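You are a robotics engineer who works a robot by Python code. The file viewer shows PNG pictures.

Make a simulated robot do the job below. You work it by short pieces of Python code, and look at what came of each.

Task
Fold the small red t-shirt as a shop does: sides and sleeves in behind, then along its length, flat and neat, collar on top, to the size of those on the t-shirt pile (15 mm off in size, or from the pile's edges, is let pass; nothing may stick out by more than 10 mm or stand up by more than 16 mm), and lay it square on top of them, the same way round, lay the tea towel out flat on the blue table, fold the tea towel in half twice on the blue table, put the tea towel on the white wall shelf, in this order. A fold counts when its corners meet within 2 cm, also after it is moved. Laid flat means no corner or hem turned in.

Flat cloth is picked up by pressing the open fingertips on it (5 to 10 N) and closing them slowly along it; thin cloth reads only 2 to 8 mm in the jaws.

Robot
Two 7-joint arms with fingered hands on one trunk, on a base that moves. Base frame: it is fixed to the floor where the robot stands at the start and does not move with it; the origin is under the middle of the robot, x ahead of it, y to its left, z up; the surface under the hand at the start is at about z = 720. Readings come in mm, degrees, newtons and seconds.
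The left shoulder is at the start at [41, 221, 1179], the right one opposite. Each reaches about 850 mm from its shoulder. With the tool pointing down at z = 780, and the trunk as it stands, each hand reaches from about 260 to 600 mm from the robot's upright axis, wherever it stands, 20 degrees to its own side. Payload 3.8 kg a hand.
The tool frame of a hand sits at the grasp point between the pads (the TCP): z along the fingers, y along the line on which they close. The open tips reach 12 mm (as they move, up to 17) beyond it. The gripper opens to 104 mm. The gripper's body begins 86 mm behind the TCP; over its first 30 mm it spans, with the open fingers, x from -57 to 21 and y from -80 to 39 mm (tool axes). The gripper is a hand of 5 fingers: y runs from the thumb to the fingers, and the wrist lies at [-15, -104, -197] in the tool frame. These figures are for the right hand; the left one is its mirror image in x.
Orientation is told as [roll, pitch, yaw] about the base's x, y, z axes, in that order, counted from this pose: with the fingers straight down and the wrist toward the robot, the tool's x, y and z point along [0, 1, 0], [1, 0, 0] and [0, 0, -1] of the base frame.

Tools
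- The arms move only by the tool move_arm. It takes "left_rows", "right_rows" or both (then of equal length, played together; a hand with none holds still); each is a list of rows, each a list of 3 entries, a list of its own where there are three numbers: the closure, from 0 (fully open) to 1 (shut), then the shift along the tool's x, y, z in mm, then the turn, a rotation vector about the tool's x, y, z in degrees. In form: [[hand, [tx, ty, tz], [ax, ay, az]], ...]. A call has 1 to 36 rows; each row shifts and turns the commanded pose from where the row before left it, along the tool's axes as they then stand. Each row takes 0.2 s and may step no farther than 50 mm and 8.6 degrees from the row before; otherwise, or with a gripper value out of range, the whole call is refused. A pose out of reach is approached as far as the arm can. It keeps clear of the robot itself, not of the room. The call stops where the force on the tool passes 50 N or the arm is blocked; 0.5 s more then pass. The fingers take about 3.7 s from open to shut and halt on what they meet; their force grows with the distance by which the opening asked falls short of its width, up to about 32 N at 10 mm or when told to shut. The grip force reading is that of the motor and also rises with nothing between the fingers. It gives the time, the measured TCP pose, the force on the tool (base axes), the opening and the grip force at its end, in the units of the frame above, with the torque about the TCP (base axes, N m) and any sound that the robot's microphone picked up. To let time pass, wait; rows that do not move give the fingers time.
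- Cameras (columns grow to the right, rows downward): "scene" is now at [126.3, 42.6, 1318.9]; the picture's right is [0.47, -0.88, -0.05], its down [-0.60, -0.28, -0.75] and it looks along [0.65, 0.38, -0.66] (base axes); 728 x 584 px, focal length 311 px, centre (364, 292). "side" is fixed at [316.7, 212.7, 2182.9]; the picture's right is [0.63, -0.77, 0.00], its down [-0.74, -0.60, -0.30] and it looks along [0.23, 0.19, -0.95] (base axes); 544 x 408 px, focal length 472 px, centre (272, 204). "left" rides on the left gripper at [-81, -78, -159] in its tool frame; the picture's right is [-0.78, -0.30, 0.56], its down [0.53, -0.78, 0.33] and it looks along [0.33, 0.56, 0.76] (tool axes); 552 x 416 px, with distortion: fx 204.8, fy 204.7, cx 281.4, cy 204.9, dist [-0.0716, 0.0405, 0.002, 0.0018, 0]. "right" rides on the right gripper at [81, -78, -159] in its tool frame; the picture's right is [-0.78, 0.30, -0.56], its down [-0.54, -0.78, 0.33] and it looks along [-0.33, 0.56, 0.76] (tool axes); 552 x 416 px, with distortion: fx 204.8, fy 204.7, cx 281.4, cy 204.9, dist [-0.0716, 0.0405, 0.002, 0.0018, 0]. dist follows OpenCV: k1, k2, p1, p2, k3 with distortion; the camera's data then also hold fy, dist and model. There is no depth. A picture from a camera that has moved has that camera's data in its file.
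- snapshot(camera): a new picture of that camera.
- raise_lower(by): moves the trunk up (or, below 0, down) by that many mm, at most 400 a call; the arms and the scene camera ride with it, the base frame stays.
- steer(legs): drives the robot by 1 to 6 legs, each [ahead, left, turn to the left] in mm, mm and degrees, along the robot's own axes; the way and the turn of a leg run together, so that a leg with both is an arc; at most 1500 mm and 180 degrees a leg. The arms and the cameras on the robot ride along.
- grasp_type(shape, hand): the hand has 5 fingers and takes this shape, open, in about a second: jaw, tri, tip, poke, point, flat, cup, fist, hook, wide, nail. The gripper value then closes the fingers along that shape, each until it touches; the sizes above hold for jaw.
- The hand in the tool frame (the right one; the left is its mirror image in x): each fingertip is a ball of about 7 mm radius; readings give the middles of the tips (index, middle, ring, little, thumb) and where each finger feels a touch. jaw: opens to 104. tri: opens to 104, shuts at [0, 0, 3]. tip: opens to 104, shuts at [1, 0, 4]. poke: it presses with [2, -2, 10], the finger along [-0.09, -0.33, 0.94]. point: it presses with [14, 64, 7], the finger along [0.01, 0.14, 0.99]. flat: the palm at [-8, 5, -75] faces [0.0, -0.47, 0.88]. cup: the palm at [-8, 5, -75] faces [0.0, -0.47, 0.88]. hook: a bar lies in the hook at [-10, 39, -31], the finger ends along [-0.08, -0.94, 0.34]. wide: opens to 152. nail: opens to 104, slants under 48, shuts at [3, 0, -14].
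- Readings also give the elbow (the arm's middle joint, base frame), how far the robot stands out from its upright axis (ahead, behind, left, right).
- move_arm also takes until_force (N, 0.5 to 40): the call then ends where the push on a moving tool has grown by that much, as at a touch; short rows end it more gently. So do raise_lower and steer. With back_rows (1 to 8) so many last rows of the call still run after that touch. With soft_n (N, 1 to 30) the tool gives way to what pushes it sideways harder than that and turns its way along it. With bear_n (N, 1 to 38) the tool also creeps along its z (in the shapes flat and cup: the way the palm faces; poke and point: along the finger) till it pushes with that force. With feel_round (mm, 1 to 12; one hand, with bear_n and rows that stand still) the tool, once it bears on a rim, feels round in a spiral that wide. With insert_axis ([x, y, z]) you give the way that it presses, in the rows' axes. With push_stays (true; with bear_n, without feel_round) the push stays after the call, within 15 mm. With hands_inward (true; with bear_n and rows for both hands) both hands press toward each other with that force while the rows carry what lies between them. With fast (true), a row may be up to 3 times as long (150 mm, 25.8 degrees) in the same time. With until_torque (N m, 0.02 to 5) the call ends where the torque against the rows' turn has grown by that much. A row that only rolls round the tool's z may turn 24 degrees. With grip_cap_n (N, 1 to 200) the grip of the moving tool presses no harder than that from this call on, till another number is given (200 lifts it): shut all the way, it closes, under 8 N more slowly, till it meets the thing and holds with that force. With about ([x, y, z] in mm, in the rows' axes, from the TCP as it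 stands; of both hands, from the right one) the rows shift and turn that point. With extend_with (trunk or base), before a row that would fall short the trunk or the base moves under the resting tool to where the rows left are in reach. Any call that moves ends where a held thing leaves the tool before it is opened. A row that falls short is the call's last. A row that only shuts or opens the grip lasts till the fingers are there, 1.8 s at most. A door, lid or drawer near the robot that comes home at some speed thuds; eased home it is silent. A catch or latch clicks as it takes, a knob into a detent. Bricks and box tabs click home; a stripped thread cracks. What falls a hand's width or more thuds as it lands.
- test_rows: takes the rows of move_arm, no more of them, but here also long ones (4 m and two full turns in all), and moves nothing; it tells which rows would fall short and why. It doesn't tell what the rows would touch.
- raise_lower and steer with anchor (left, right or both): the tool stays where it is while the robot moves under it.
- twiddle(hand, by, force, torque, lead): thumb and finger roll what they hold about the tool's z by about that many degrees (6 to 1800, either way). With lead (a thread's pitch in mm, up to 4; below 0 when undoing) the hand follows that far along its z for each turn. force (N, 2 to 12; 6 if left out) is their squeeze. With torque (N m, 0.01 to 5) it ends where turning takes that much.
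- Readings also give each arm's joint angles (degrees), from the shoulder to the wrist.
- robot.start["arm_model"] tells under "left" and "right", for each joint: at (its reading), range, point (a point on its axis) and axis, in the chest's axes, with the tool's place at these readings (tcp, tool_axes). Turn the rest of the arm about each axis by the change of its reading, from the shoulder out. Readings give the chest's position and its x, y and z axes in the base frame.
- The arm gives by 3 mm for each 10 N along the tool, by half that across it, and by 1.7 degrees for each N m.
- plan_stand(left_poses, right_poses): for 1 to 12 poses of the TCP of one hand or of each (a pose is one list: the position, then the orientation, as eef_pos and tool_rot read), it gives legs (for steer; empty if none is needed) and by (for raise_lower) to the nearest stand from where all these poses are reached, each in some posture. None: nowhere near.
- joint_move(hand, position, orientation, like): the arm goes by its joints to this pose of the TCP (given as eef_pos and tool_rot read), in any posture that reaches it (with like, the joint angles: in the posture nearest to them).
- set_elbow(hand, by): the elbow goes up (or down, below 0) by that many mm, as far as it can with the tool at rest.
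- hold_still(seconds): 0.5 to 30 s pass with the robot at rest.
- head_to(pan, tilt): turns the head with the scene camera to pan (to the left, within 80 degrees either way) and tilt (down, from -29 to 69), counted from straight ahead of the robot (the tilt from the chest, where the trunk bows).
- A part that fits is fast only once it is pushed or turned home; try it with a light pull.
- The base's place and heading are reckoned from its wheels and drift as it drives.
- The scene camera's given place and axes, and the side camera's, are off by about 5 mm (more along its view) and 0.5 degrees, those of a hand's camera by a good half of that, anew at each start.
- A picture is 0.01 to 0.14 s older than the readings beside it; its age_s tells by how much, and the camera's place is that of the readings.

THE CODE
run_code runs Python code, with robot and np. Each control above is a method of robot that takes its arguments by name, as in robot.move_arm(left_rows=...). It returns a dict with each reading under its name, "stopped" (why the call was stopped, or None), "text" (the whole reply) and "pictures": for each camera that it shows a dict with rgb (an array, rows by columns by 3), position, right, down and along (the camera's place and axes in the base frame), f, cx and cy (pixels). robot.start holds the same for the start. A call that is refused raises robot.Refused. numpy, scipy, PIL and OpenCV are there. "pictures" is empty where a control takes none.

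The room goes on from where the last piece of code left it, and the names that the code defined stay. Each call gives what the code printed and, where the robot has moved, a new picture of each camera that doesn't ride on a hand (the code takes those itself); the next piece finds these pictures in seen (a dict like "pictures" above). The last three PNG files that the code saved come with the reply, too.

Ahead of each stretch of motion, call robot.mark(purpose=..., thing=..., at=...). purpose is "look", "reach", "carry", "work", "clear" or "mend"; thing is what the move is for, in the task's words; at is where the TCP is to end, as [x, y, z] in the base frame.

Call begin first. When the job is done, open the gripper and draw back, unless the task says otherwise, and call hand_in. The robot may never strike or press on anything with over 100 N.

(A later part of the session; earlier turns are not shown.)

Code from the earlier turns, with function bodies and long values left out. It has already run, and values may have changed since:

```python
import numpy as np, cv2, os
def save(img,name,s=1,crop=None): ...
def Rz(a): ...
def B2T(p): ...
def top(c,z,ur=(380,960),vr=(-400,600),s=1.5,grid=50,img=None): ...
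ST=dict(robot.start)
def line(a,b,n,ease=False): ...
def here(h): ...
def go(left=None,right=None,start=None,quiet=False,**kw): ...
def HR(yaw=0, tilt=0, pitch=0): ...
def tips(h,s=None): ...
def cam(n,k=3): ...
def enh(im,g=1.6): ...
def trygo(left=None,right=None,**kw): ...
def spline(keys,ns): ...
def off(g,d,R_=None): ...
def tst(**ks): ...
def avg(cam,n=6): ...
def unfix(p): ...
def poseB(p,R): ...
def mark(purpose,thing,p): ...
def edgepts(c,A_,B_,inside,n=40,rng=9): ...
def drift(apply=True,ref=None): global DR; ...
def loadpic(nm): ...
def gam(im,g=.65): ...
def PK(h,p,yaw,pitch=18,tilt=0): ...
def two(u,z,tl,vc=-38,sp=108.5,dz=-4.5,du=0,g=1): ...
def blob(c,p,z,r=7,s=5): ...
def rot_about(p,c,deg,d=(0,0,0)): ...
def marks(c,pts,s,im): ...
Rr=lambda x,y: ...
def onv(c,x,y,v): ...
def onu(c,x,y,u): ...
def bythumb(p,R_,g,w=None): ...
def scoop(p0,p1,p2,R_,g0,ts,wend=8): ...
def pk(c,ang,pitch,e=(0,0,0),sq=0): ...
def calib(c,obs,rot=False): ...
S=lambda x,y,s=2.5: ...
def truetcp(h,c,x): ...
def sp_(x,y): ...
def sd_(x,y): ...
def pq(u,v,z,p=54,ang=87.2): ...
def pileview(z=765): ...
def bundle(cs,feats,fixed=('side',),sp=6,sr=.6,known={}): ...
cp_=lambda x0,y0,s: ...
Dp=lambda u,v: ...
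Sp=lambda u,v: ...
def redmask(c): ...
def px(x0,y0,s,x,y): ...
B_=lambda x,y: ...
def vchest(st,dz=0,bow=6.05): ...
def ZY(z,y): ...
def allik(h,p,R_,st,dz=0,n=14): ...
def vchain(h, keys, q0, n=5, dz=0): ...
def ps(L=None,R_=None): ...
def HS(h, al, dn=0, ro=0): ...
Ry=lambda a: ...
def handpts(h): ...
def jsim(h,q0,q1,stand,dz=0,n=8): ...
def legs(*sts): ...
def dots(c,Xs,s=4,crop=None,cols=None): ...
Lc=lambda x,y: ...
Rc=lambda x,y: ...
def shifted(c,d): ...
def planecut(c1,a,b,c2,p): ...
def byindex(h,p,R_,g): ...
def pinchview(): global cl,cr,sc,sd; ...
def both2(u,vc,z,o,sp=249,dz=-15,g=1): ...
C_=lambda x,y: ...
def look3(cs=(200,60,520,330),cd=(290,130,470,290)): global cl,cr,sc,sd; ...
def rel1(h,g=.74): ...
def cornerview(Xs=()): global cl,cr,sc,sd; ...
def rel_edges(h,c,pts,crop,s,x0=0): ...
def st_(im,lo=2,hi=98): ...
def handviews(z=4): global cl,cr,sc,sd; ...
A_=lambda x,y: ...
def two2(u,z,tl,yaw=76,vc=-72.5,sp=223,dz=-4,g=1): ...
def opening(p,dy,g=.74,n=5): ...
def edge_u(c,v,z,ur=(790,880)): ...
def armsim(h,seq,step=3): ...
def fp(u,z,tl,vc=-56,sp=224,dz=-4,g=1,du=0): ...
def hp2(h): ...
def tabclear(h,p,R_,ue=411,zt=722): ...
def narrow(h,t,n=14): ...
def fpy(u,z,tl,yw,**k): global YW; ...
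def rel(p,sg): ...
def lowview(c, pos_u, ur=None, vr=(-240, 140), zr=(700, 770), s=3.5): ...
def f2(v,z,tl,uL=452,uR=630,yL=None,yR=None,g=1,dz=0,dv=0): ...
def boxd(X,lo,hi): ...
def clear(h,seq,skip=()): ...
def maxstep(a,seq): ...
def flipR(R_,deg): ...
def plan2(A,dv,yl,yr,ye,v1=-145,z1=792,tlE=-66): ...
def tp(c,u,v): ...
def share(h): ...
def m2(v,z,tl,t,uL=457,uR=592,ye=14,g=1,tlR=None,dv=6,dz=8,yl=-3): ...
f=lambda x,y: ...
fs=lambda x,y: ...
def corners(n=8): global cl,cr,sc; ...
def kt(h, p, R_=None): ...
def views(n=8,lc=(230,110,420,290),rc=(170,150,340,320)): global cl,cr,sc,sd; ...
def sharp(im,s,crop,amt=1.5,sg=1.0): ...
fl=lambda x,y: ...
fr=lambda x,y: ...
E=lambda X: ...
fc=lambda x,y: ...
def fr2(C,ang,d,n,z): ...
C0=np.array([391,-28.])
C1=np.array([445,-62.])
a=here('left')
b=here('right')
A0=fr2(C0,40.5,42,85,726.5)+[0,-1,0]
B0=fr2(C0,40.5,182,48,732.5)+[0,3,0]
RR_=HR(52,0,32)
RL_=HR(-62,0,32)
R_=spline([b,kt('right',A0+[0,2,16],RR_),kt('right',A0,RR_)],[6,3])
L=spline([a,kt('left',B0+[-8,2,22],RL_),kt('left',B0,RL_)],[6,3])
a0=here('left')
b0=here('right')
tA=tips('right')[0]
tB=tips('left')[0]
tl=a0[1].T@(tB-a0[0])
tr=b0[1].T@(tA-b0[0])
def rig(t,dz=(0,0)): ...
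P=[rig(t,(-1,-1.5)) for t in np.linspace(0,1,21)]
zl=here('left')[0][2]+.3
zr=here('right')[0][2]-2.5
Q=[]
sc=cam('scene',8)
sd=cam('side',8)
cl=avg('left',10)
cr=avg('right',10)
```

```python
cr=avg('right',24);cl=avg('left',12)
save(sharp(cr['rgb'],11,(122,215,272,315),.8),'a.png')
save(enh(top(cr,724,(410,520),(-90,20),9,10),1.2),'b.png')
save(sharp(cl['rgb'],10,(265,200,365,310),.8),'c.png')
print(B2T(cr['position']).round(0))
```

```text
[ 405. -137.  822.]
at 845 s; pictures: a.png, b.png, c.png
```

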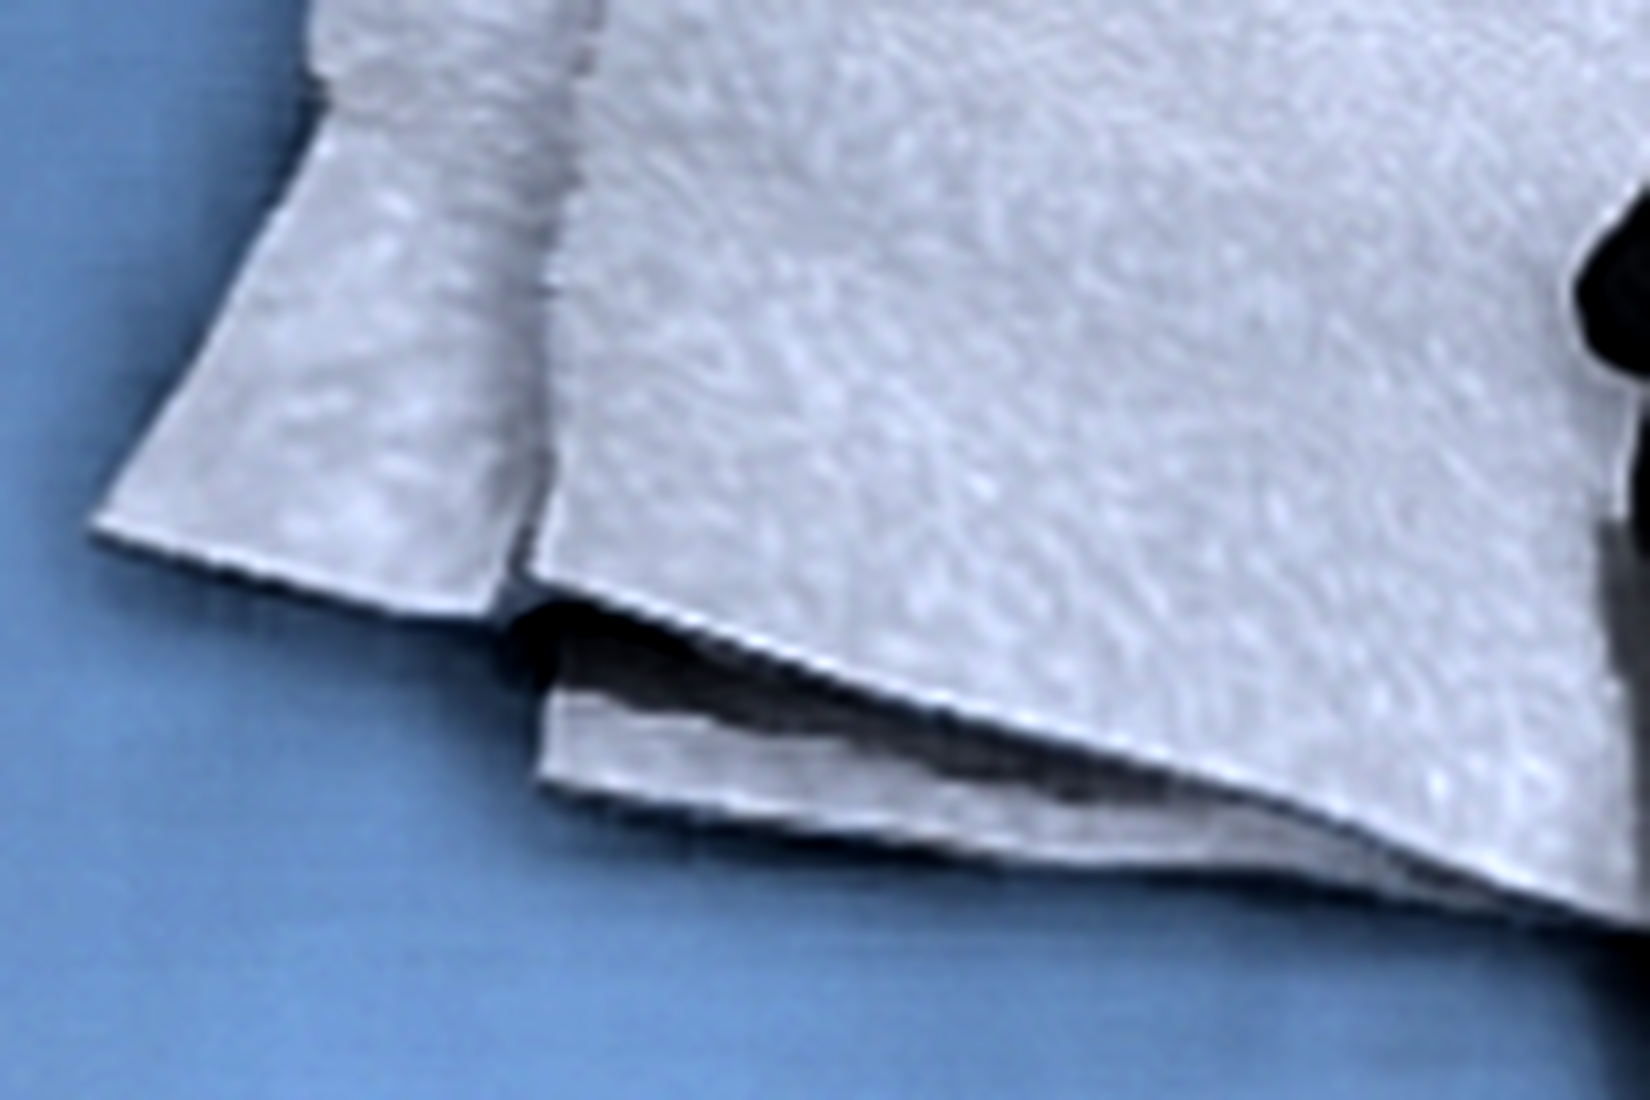

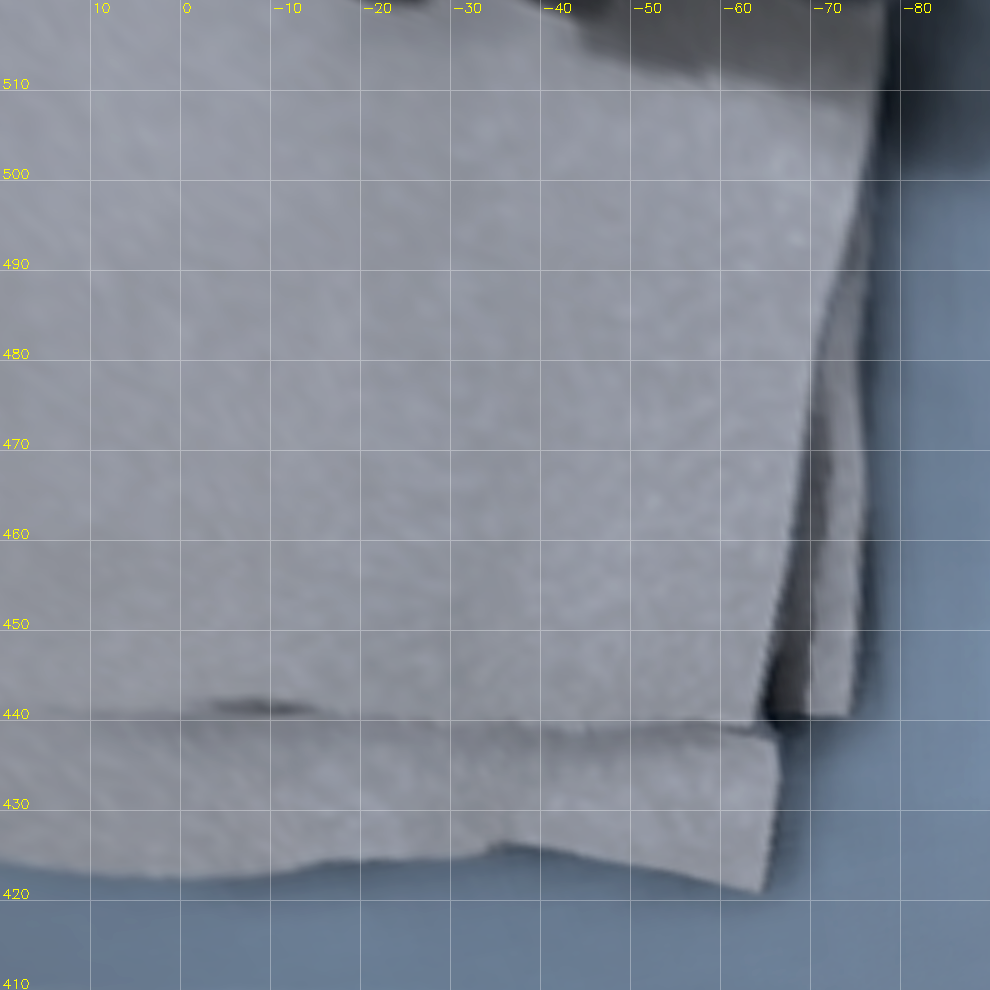

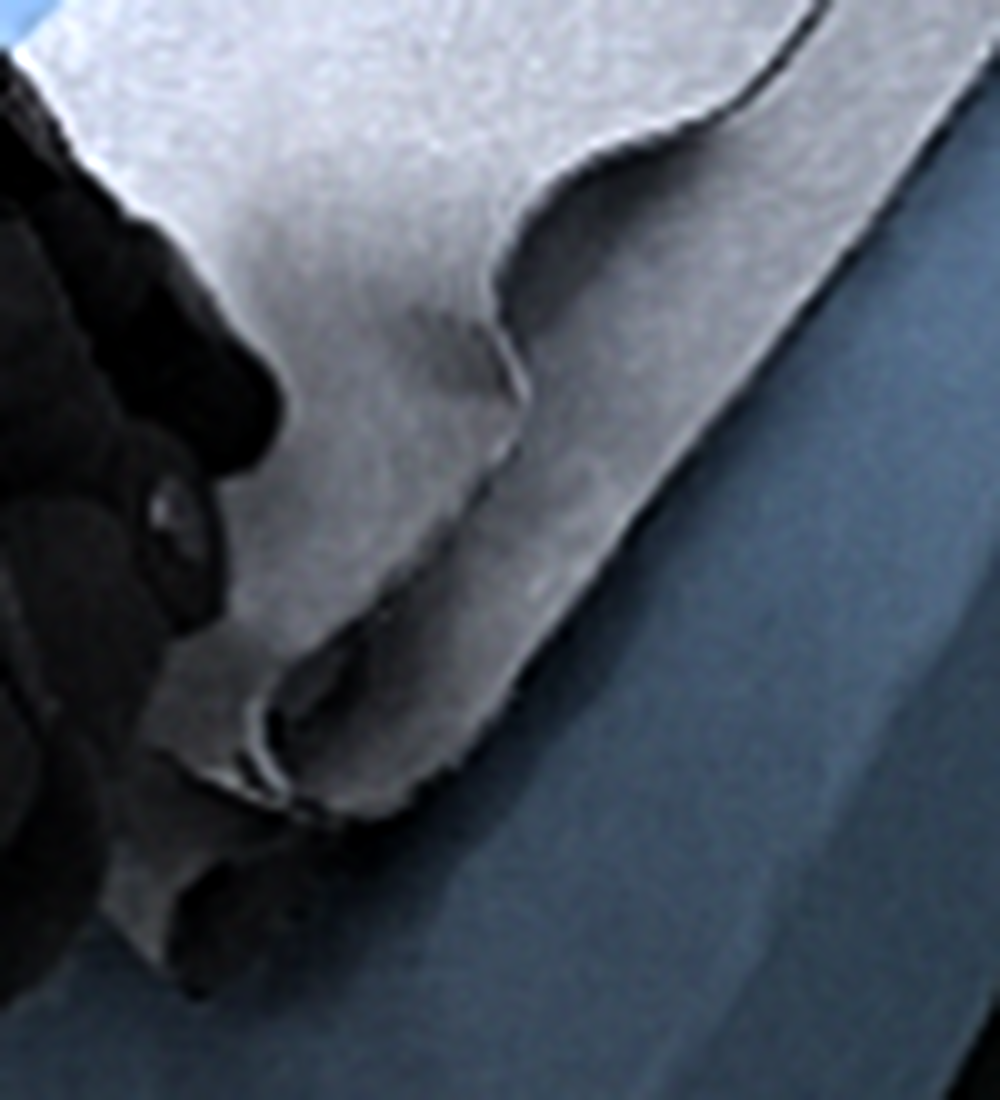

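```python
a=here('left');b=here('right')
RR_=HR(45,0,40);RL_=HR(-68,0,35)
R_=spline([b,off(b,[0,0,15]),kt('right',[440,-52,746],HR(50,0,39)),kt('right',[429,-55,730],RR_)],[2,6,3])
L=spline([a,off(a,[0,0,16]),kt('left',[464,-18,750],RL_)],[2,9])
print(clear('left',L),clear('right',R_),maxstep(a,L),maxstep(b,R_))
mark('reach','tea towel: inner corner that sticks out',R_[-1][0])
r=trygo(L,R_)
print(tips('left')[0].round(1),tips('right')[0].round(1))
def cviews(n=10):
    global cl,cr,sc
    cl=avg('left',n);cr=avg('right',n);sc=cam('scene',n)
    save(sharp(cl['rgb'],9,(230,150,370,280),.6),'a.png');save(sharp(cr['rgb'],9,(200,170,340,300),.6),'c.png')
    save(enh(top(sc,726,(400,610),(-100,60),5.5,10),1.2),'b.png')
cviews()
```

```text
{'table': (6, 0, 1)} {'table': (-5, 10, 1)} (np.float64(23.3), np.float64(2.9)) (np.float64(22.8), np.float64(3.6))
t 847.3 stopped None
  left T [464.7 -15.8 748.7] rpyT [ -0.3 -34.9 -67.8] F [ 1.1 -0.9  0.7] w 0.0 gf 0.0 q [ 33.  43. -80. 106.   7.   0.  29.] elb [275. 448. 977.]
  right T [429.3 -58.7 732.2] rpyT [  0.1 -39.7  45. ] F [-0.4  0.7  0.9] w 0.0 gf 0.0 q [-25.  53. -30. 114.  21.  18.   1.] elb [  96. -395. 1009.]
[463.4 -17.4 745. ] [429.5 -55.5 730.2]
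at 847 s; pictures: scene, side, a.png, c.png, b.png
```

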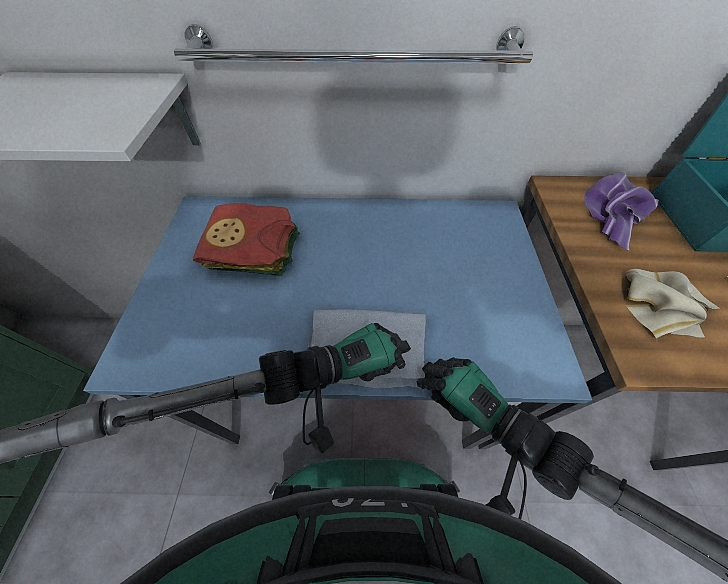

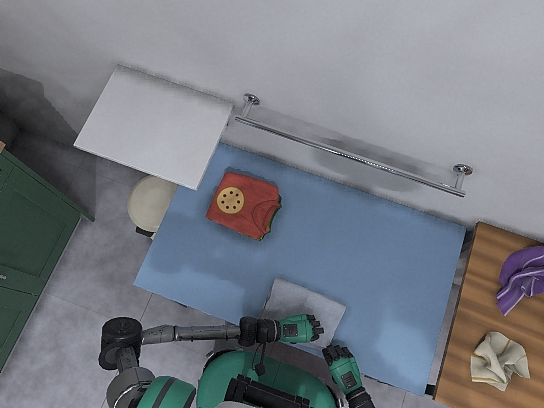

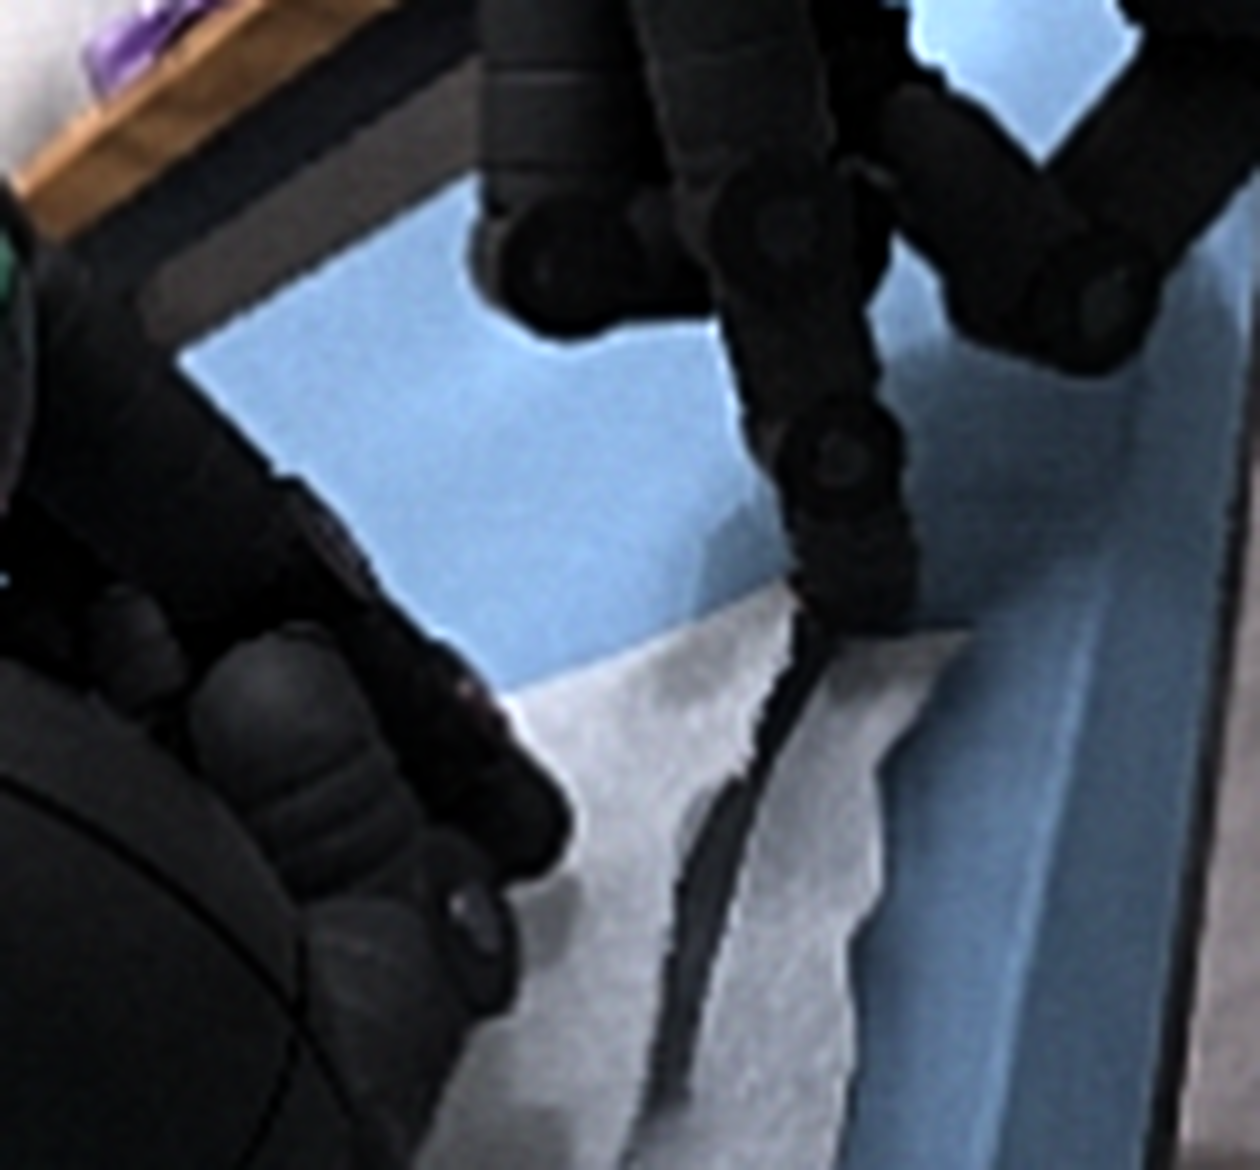

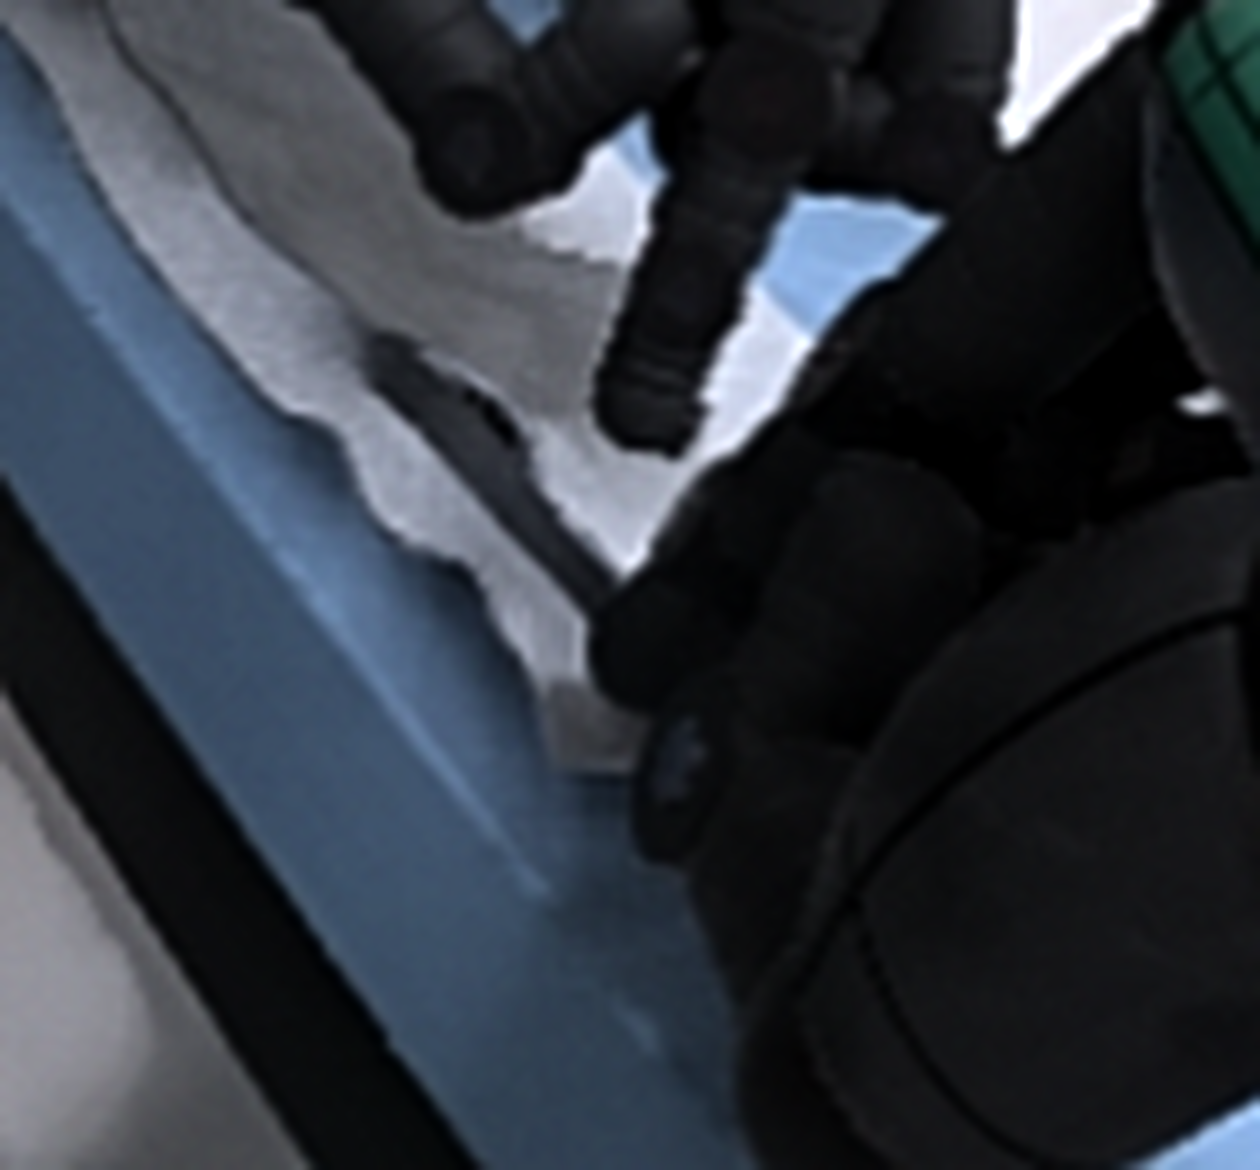

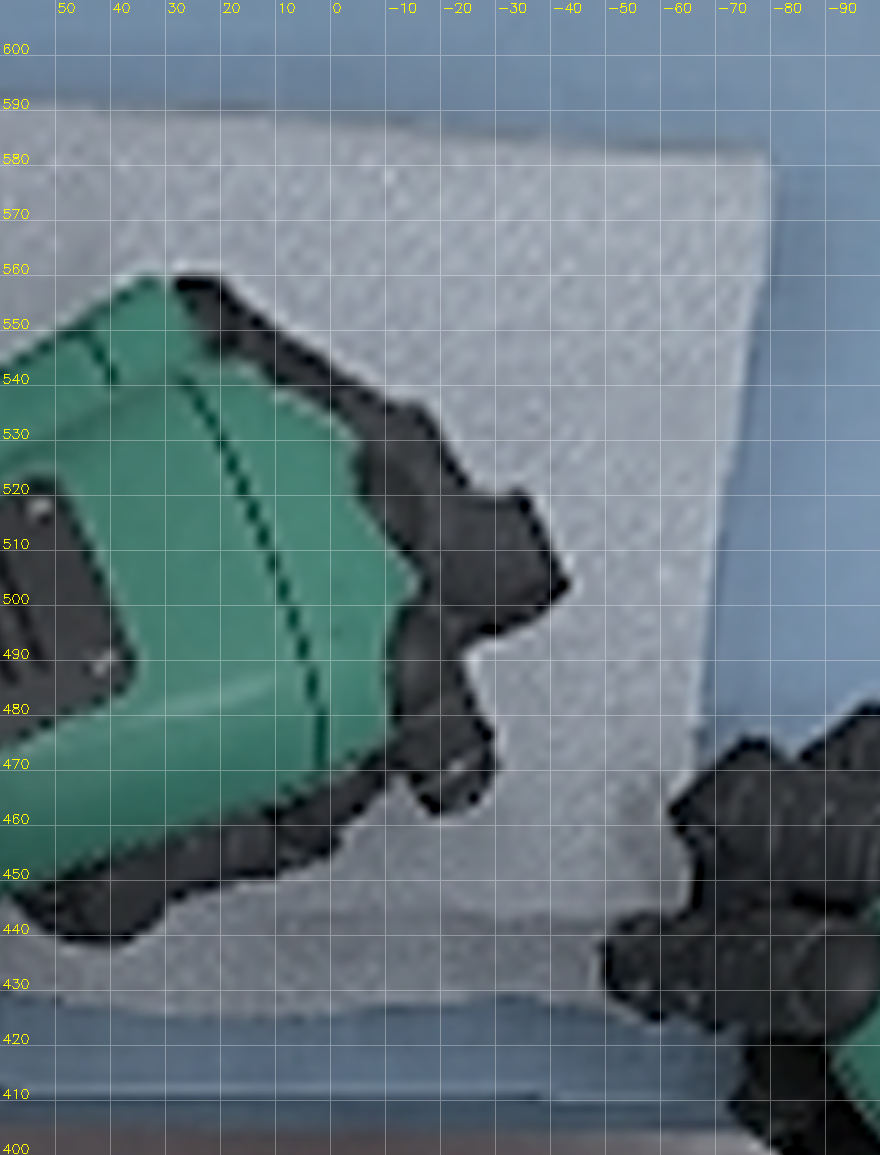

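```python
b=here('right')
mark('work','tea towel: push the inner corner in',[442,-52,725])
go(right=spline([b,kt('right',[428,-49,728]),kt('right',[428,-48.5,722.5])],[2,2]),quiet=True)
print(tips('right')[0].round(1),B2T(ST['right_force']).round(1))
b=here('right');go(right=[b]*2,bear_n=2.5,quiet=True);print(tips('right')[0].round(1),B2T(ST['right_force']).round(1))
cviews(6)
```

```text
[427.8 -48.3 722.3] [-0.4  0.3  1.4]
[427.7 -48.  721.7] [-0.6  0.2  2.6]
at 849 s; pictures: scene, side, a.png, c.png, b.png
```

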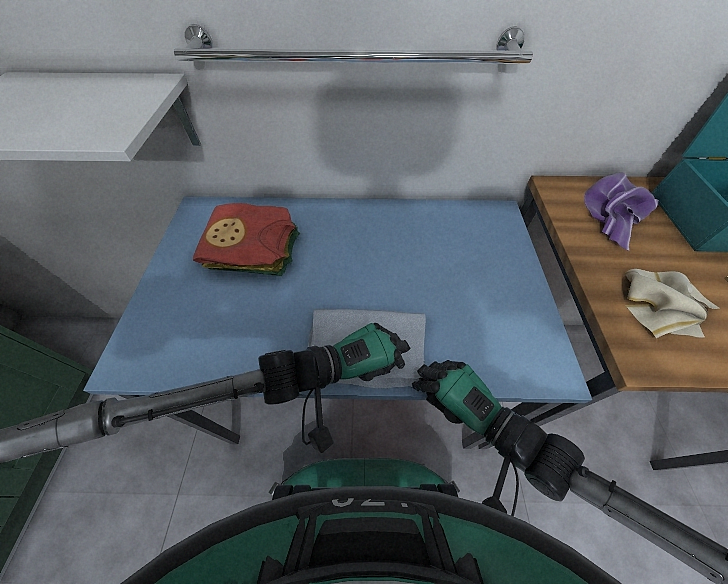

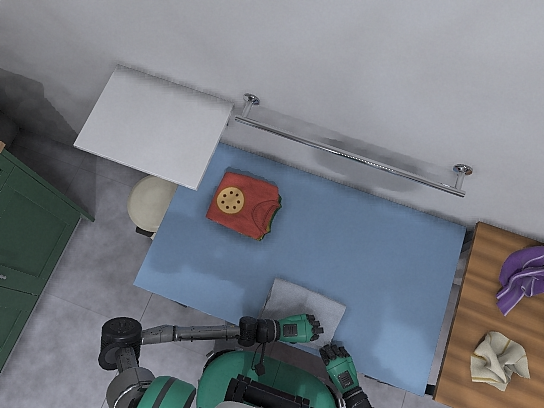

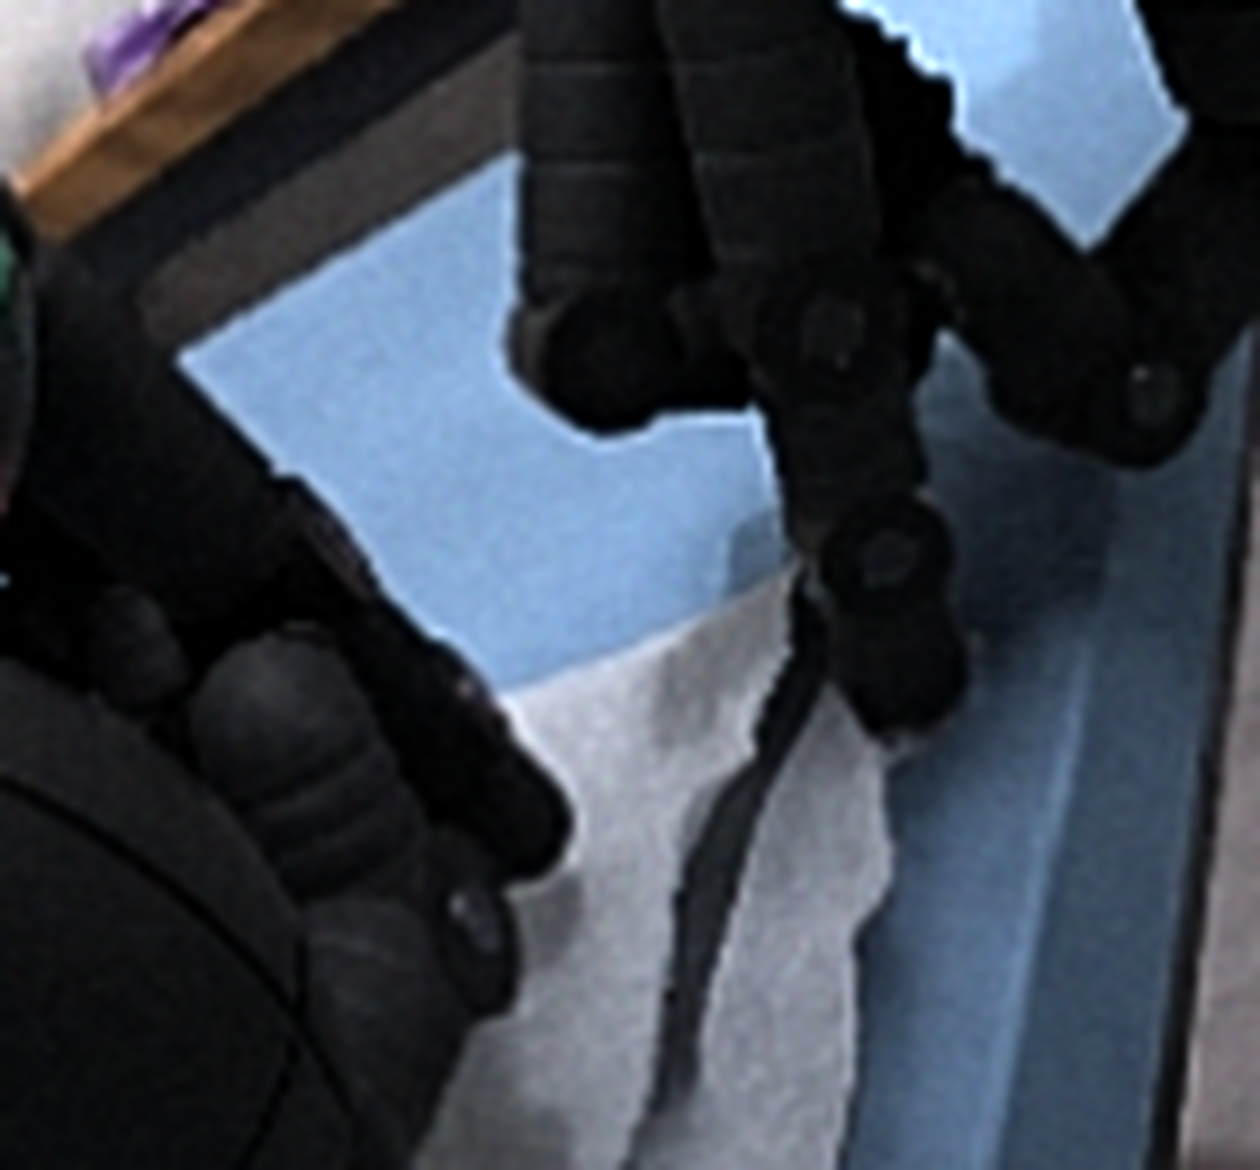

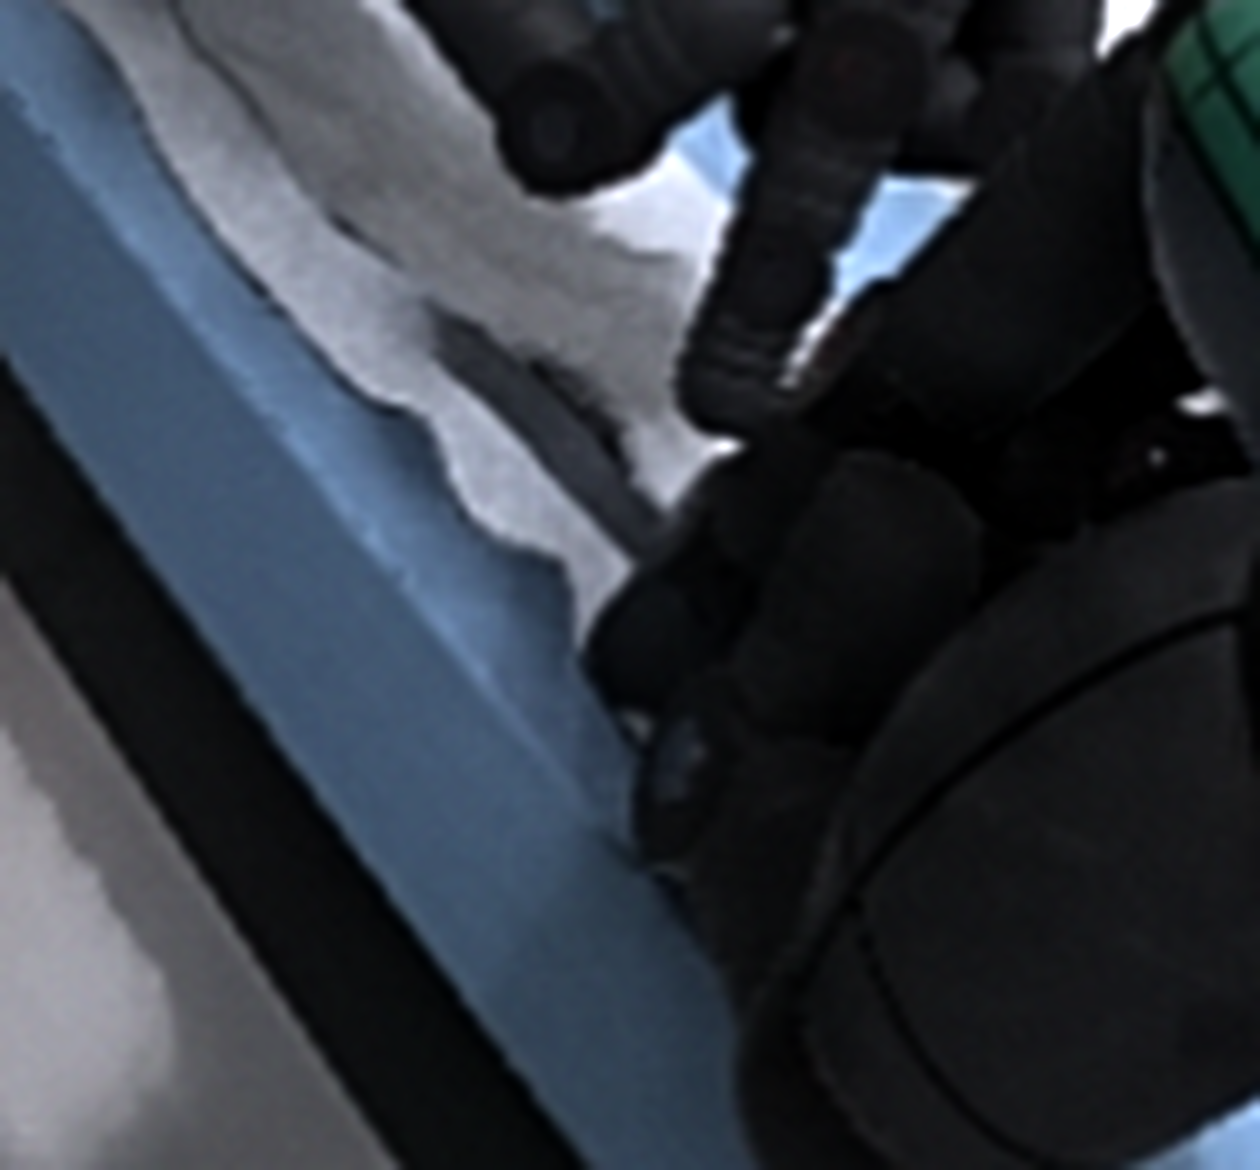

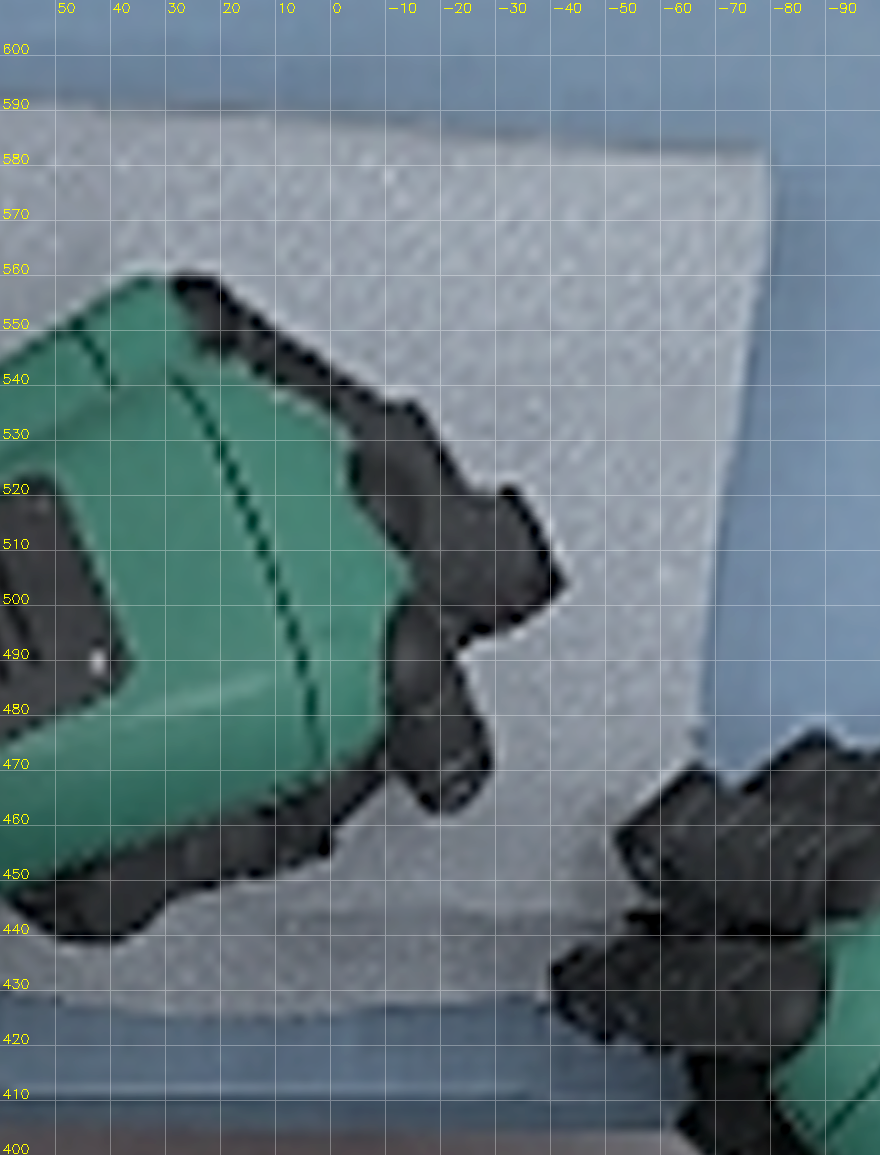

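```python
b=here('right');go(right=line(b,off(b,[12,-3,0]),6),bear_n=2.5);print(tips('right')[0].round(1),B2T(ST['right_force']).round(1))
cviews(8)
```

```text
t 850.9 stopped None
  left T [464.7 -15.  748.5] rpyT [ -0.5 -34.9 -67.6] F [ 0.8 -1.   0.5] w 0.0 gf 0.1 q [ 33.  43. -80. 106.   7.   0.  29.] elb [274. 450. 977.]
  right T [439.6 -54.3 723.9] rpyT [  0.1 -39.7  45.1] F [-0.   0.9  1.6] w 0.0 gf 0.0 q [-21.  52. -33. 111.  21.  17.   2.] elb [ 104. -391.  999.]
[439.1 -52.1 721.5] [-0.   0.9  1.6]
at 851 s; pictures: scene, side, a.png, c.png, b.png
```

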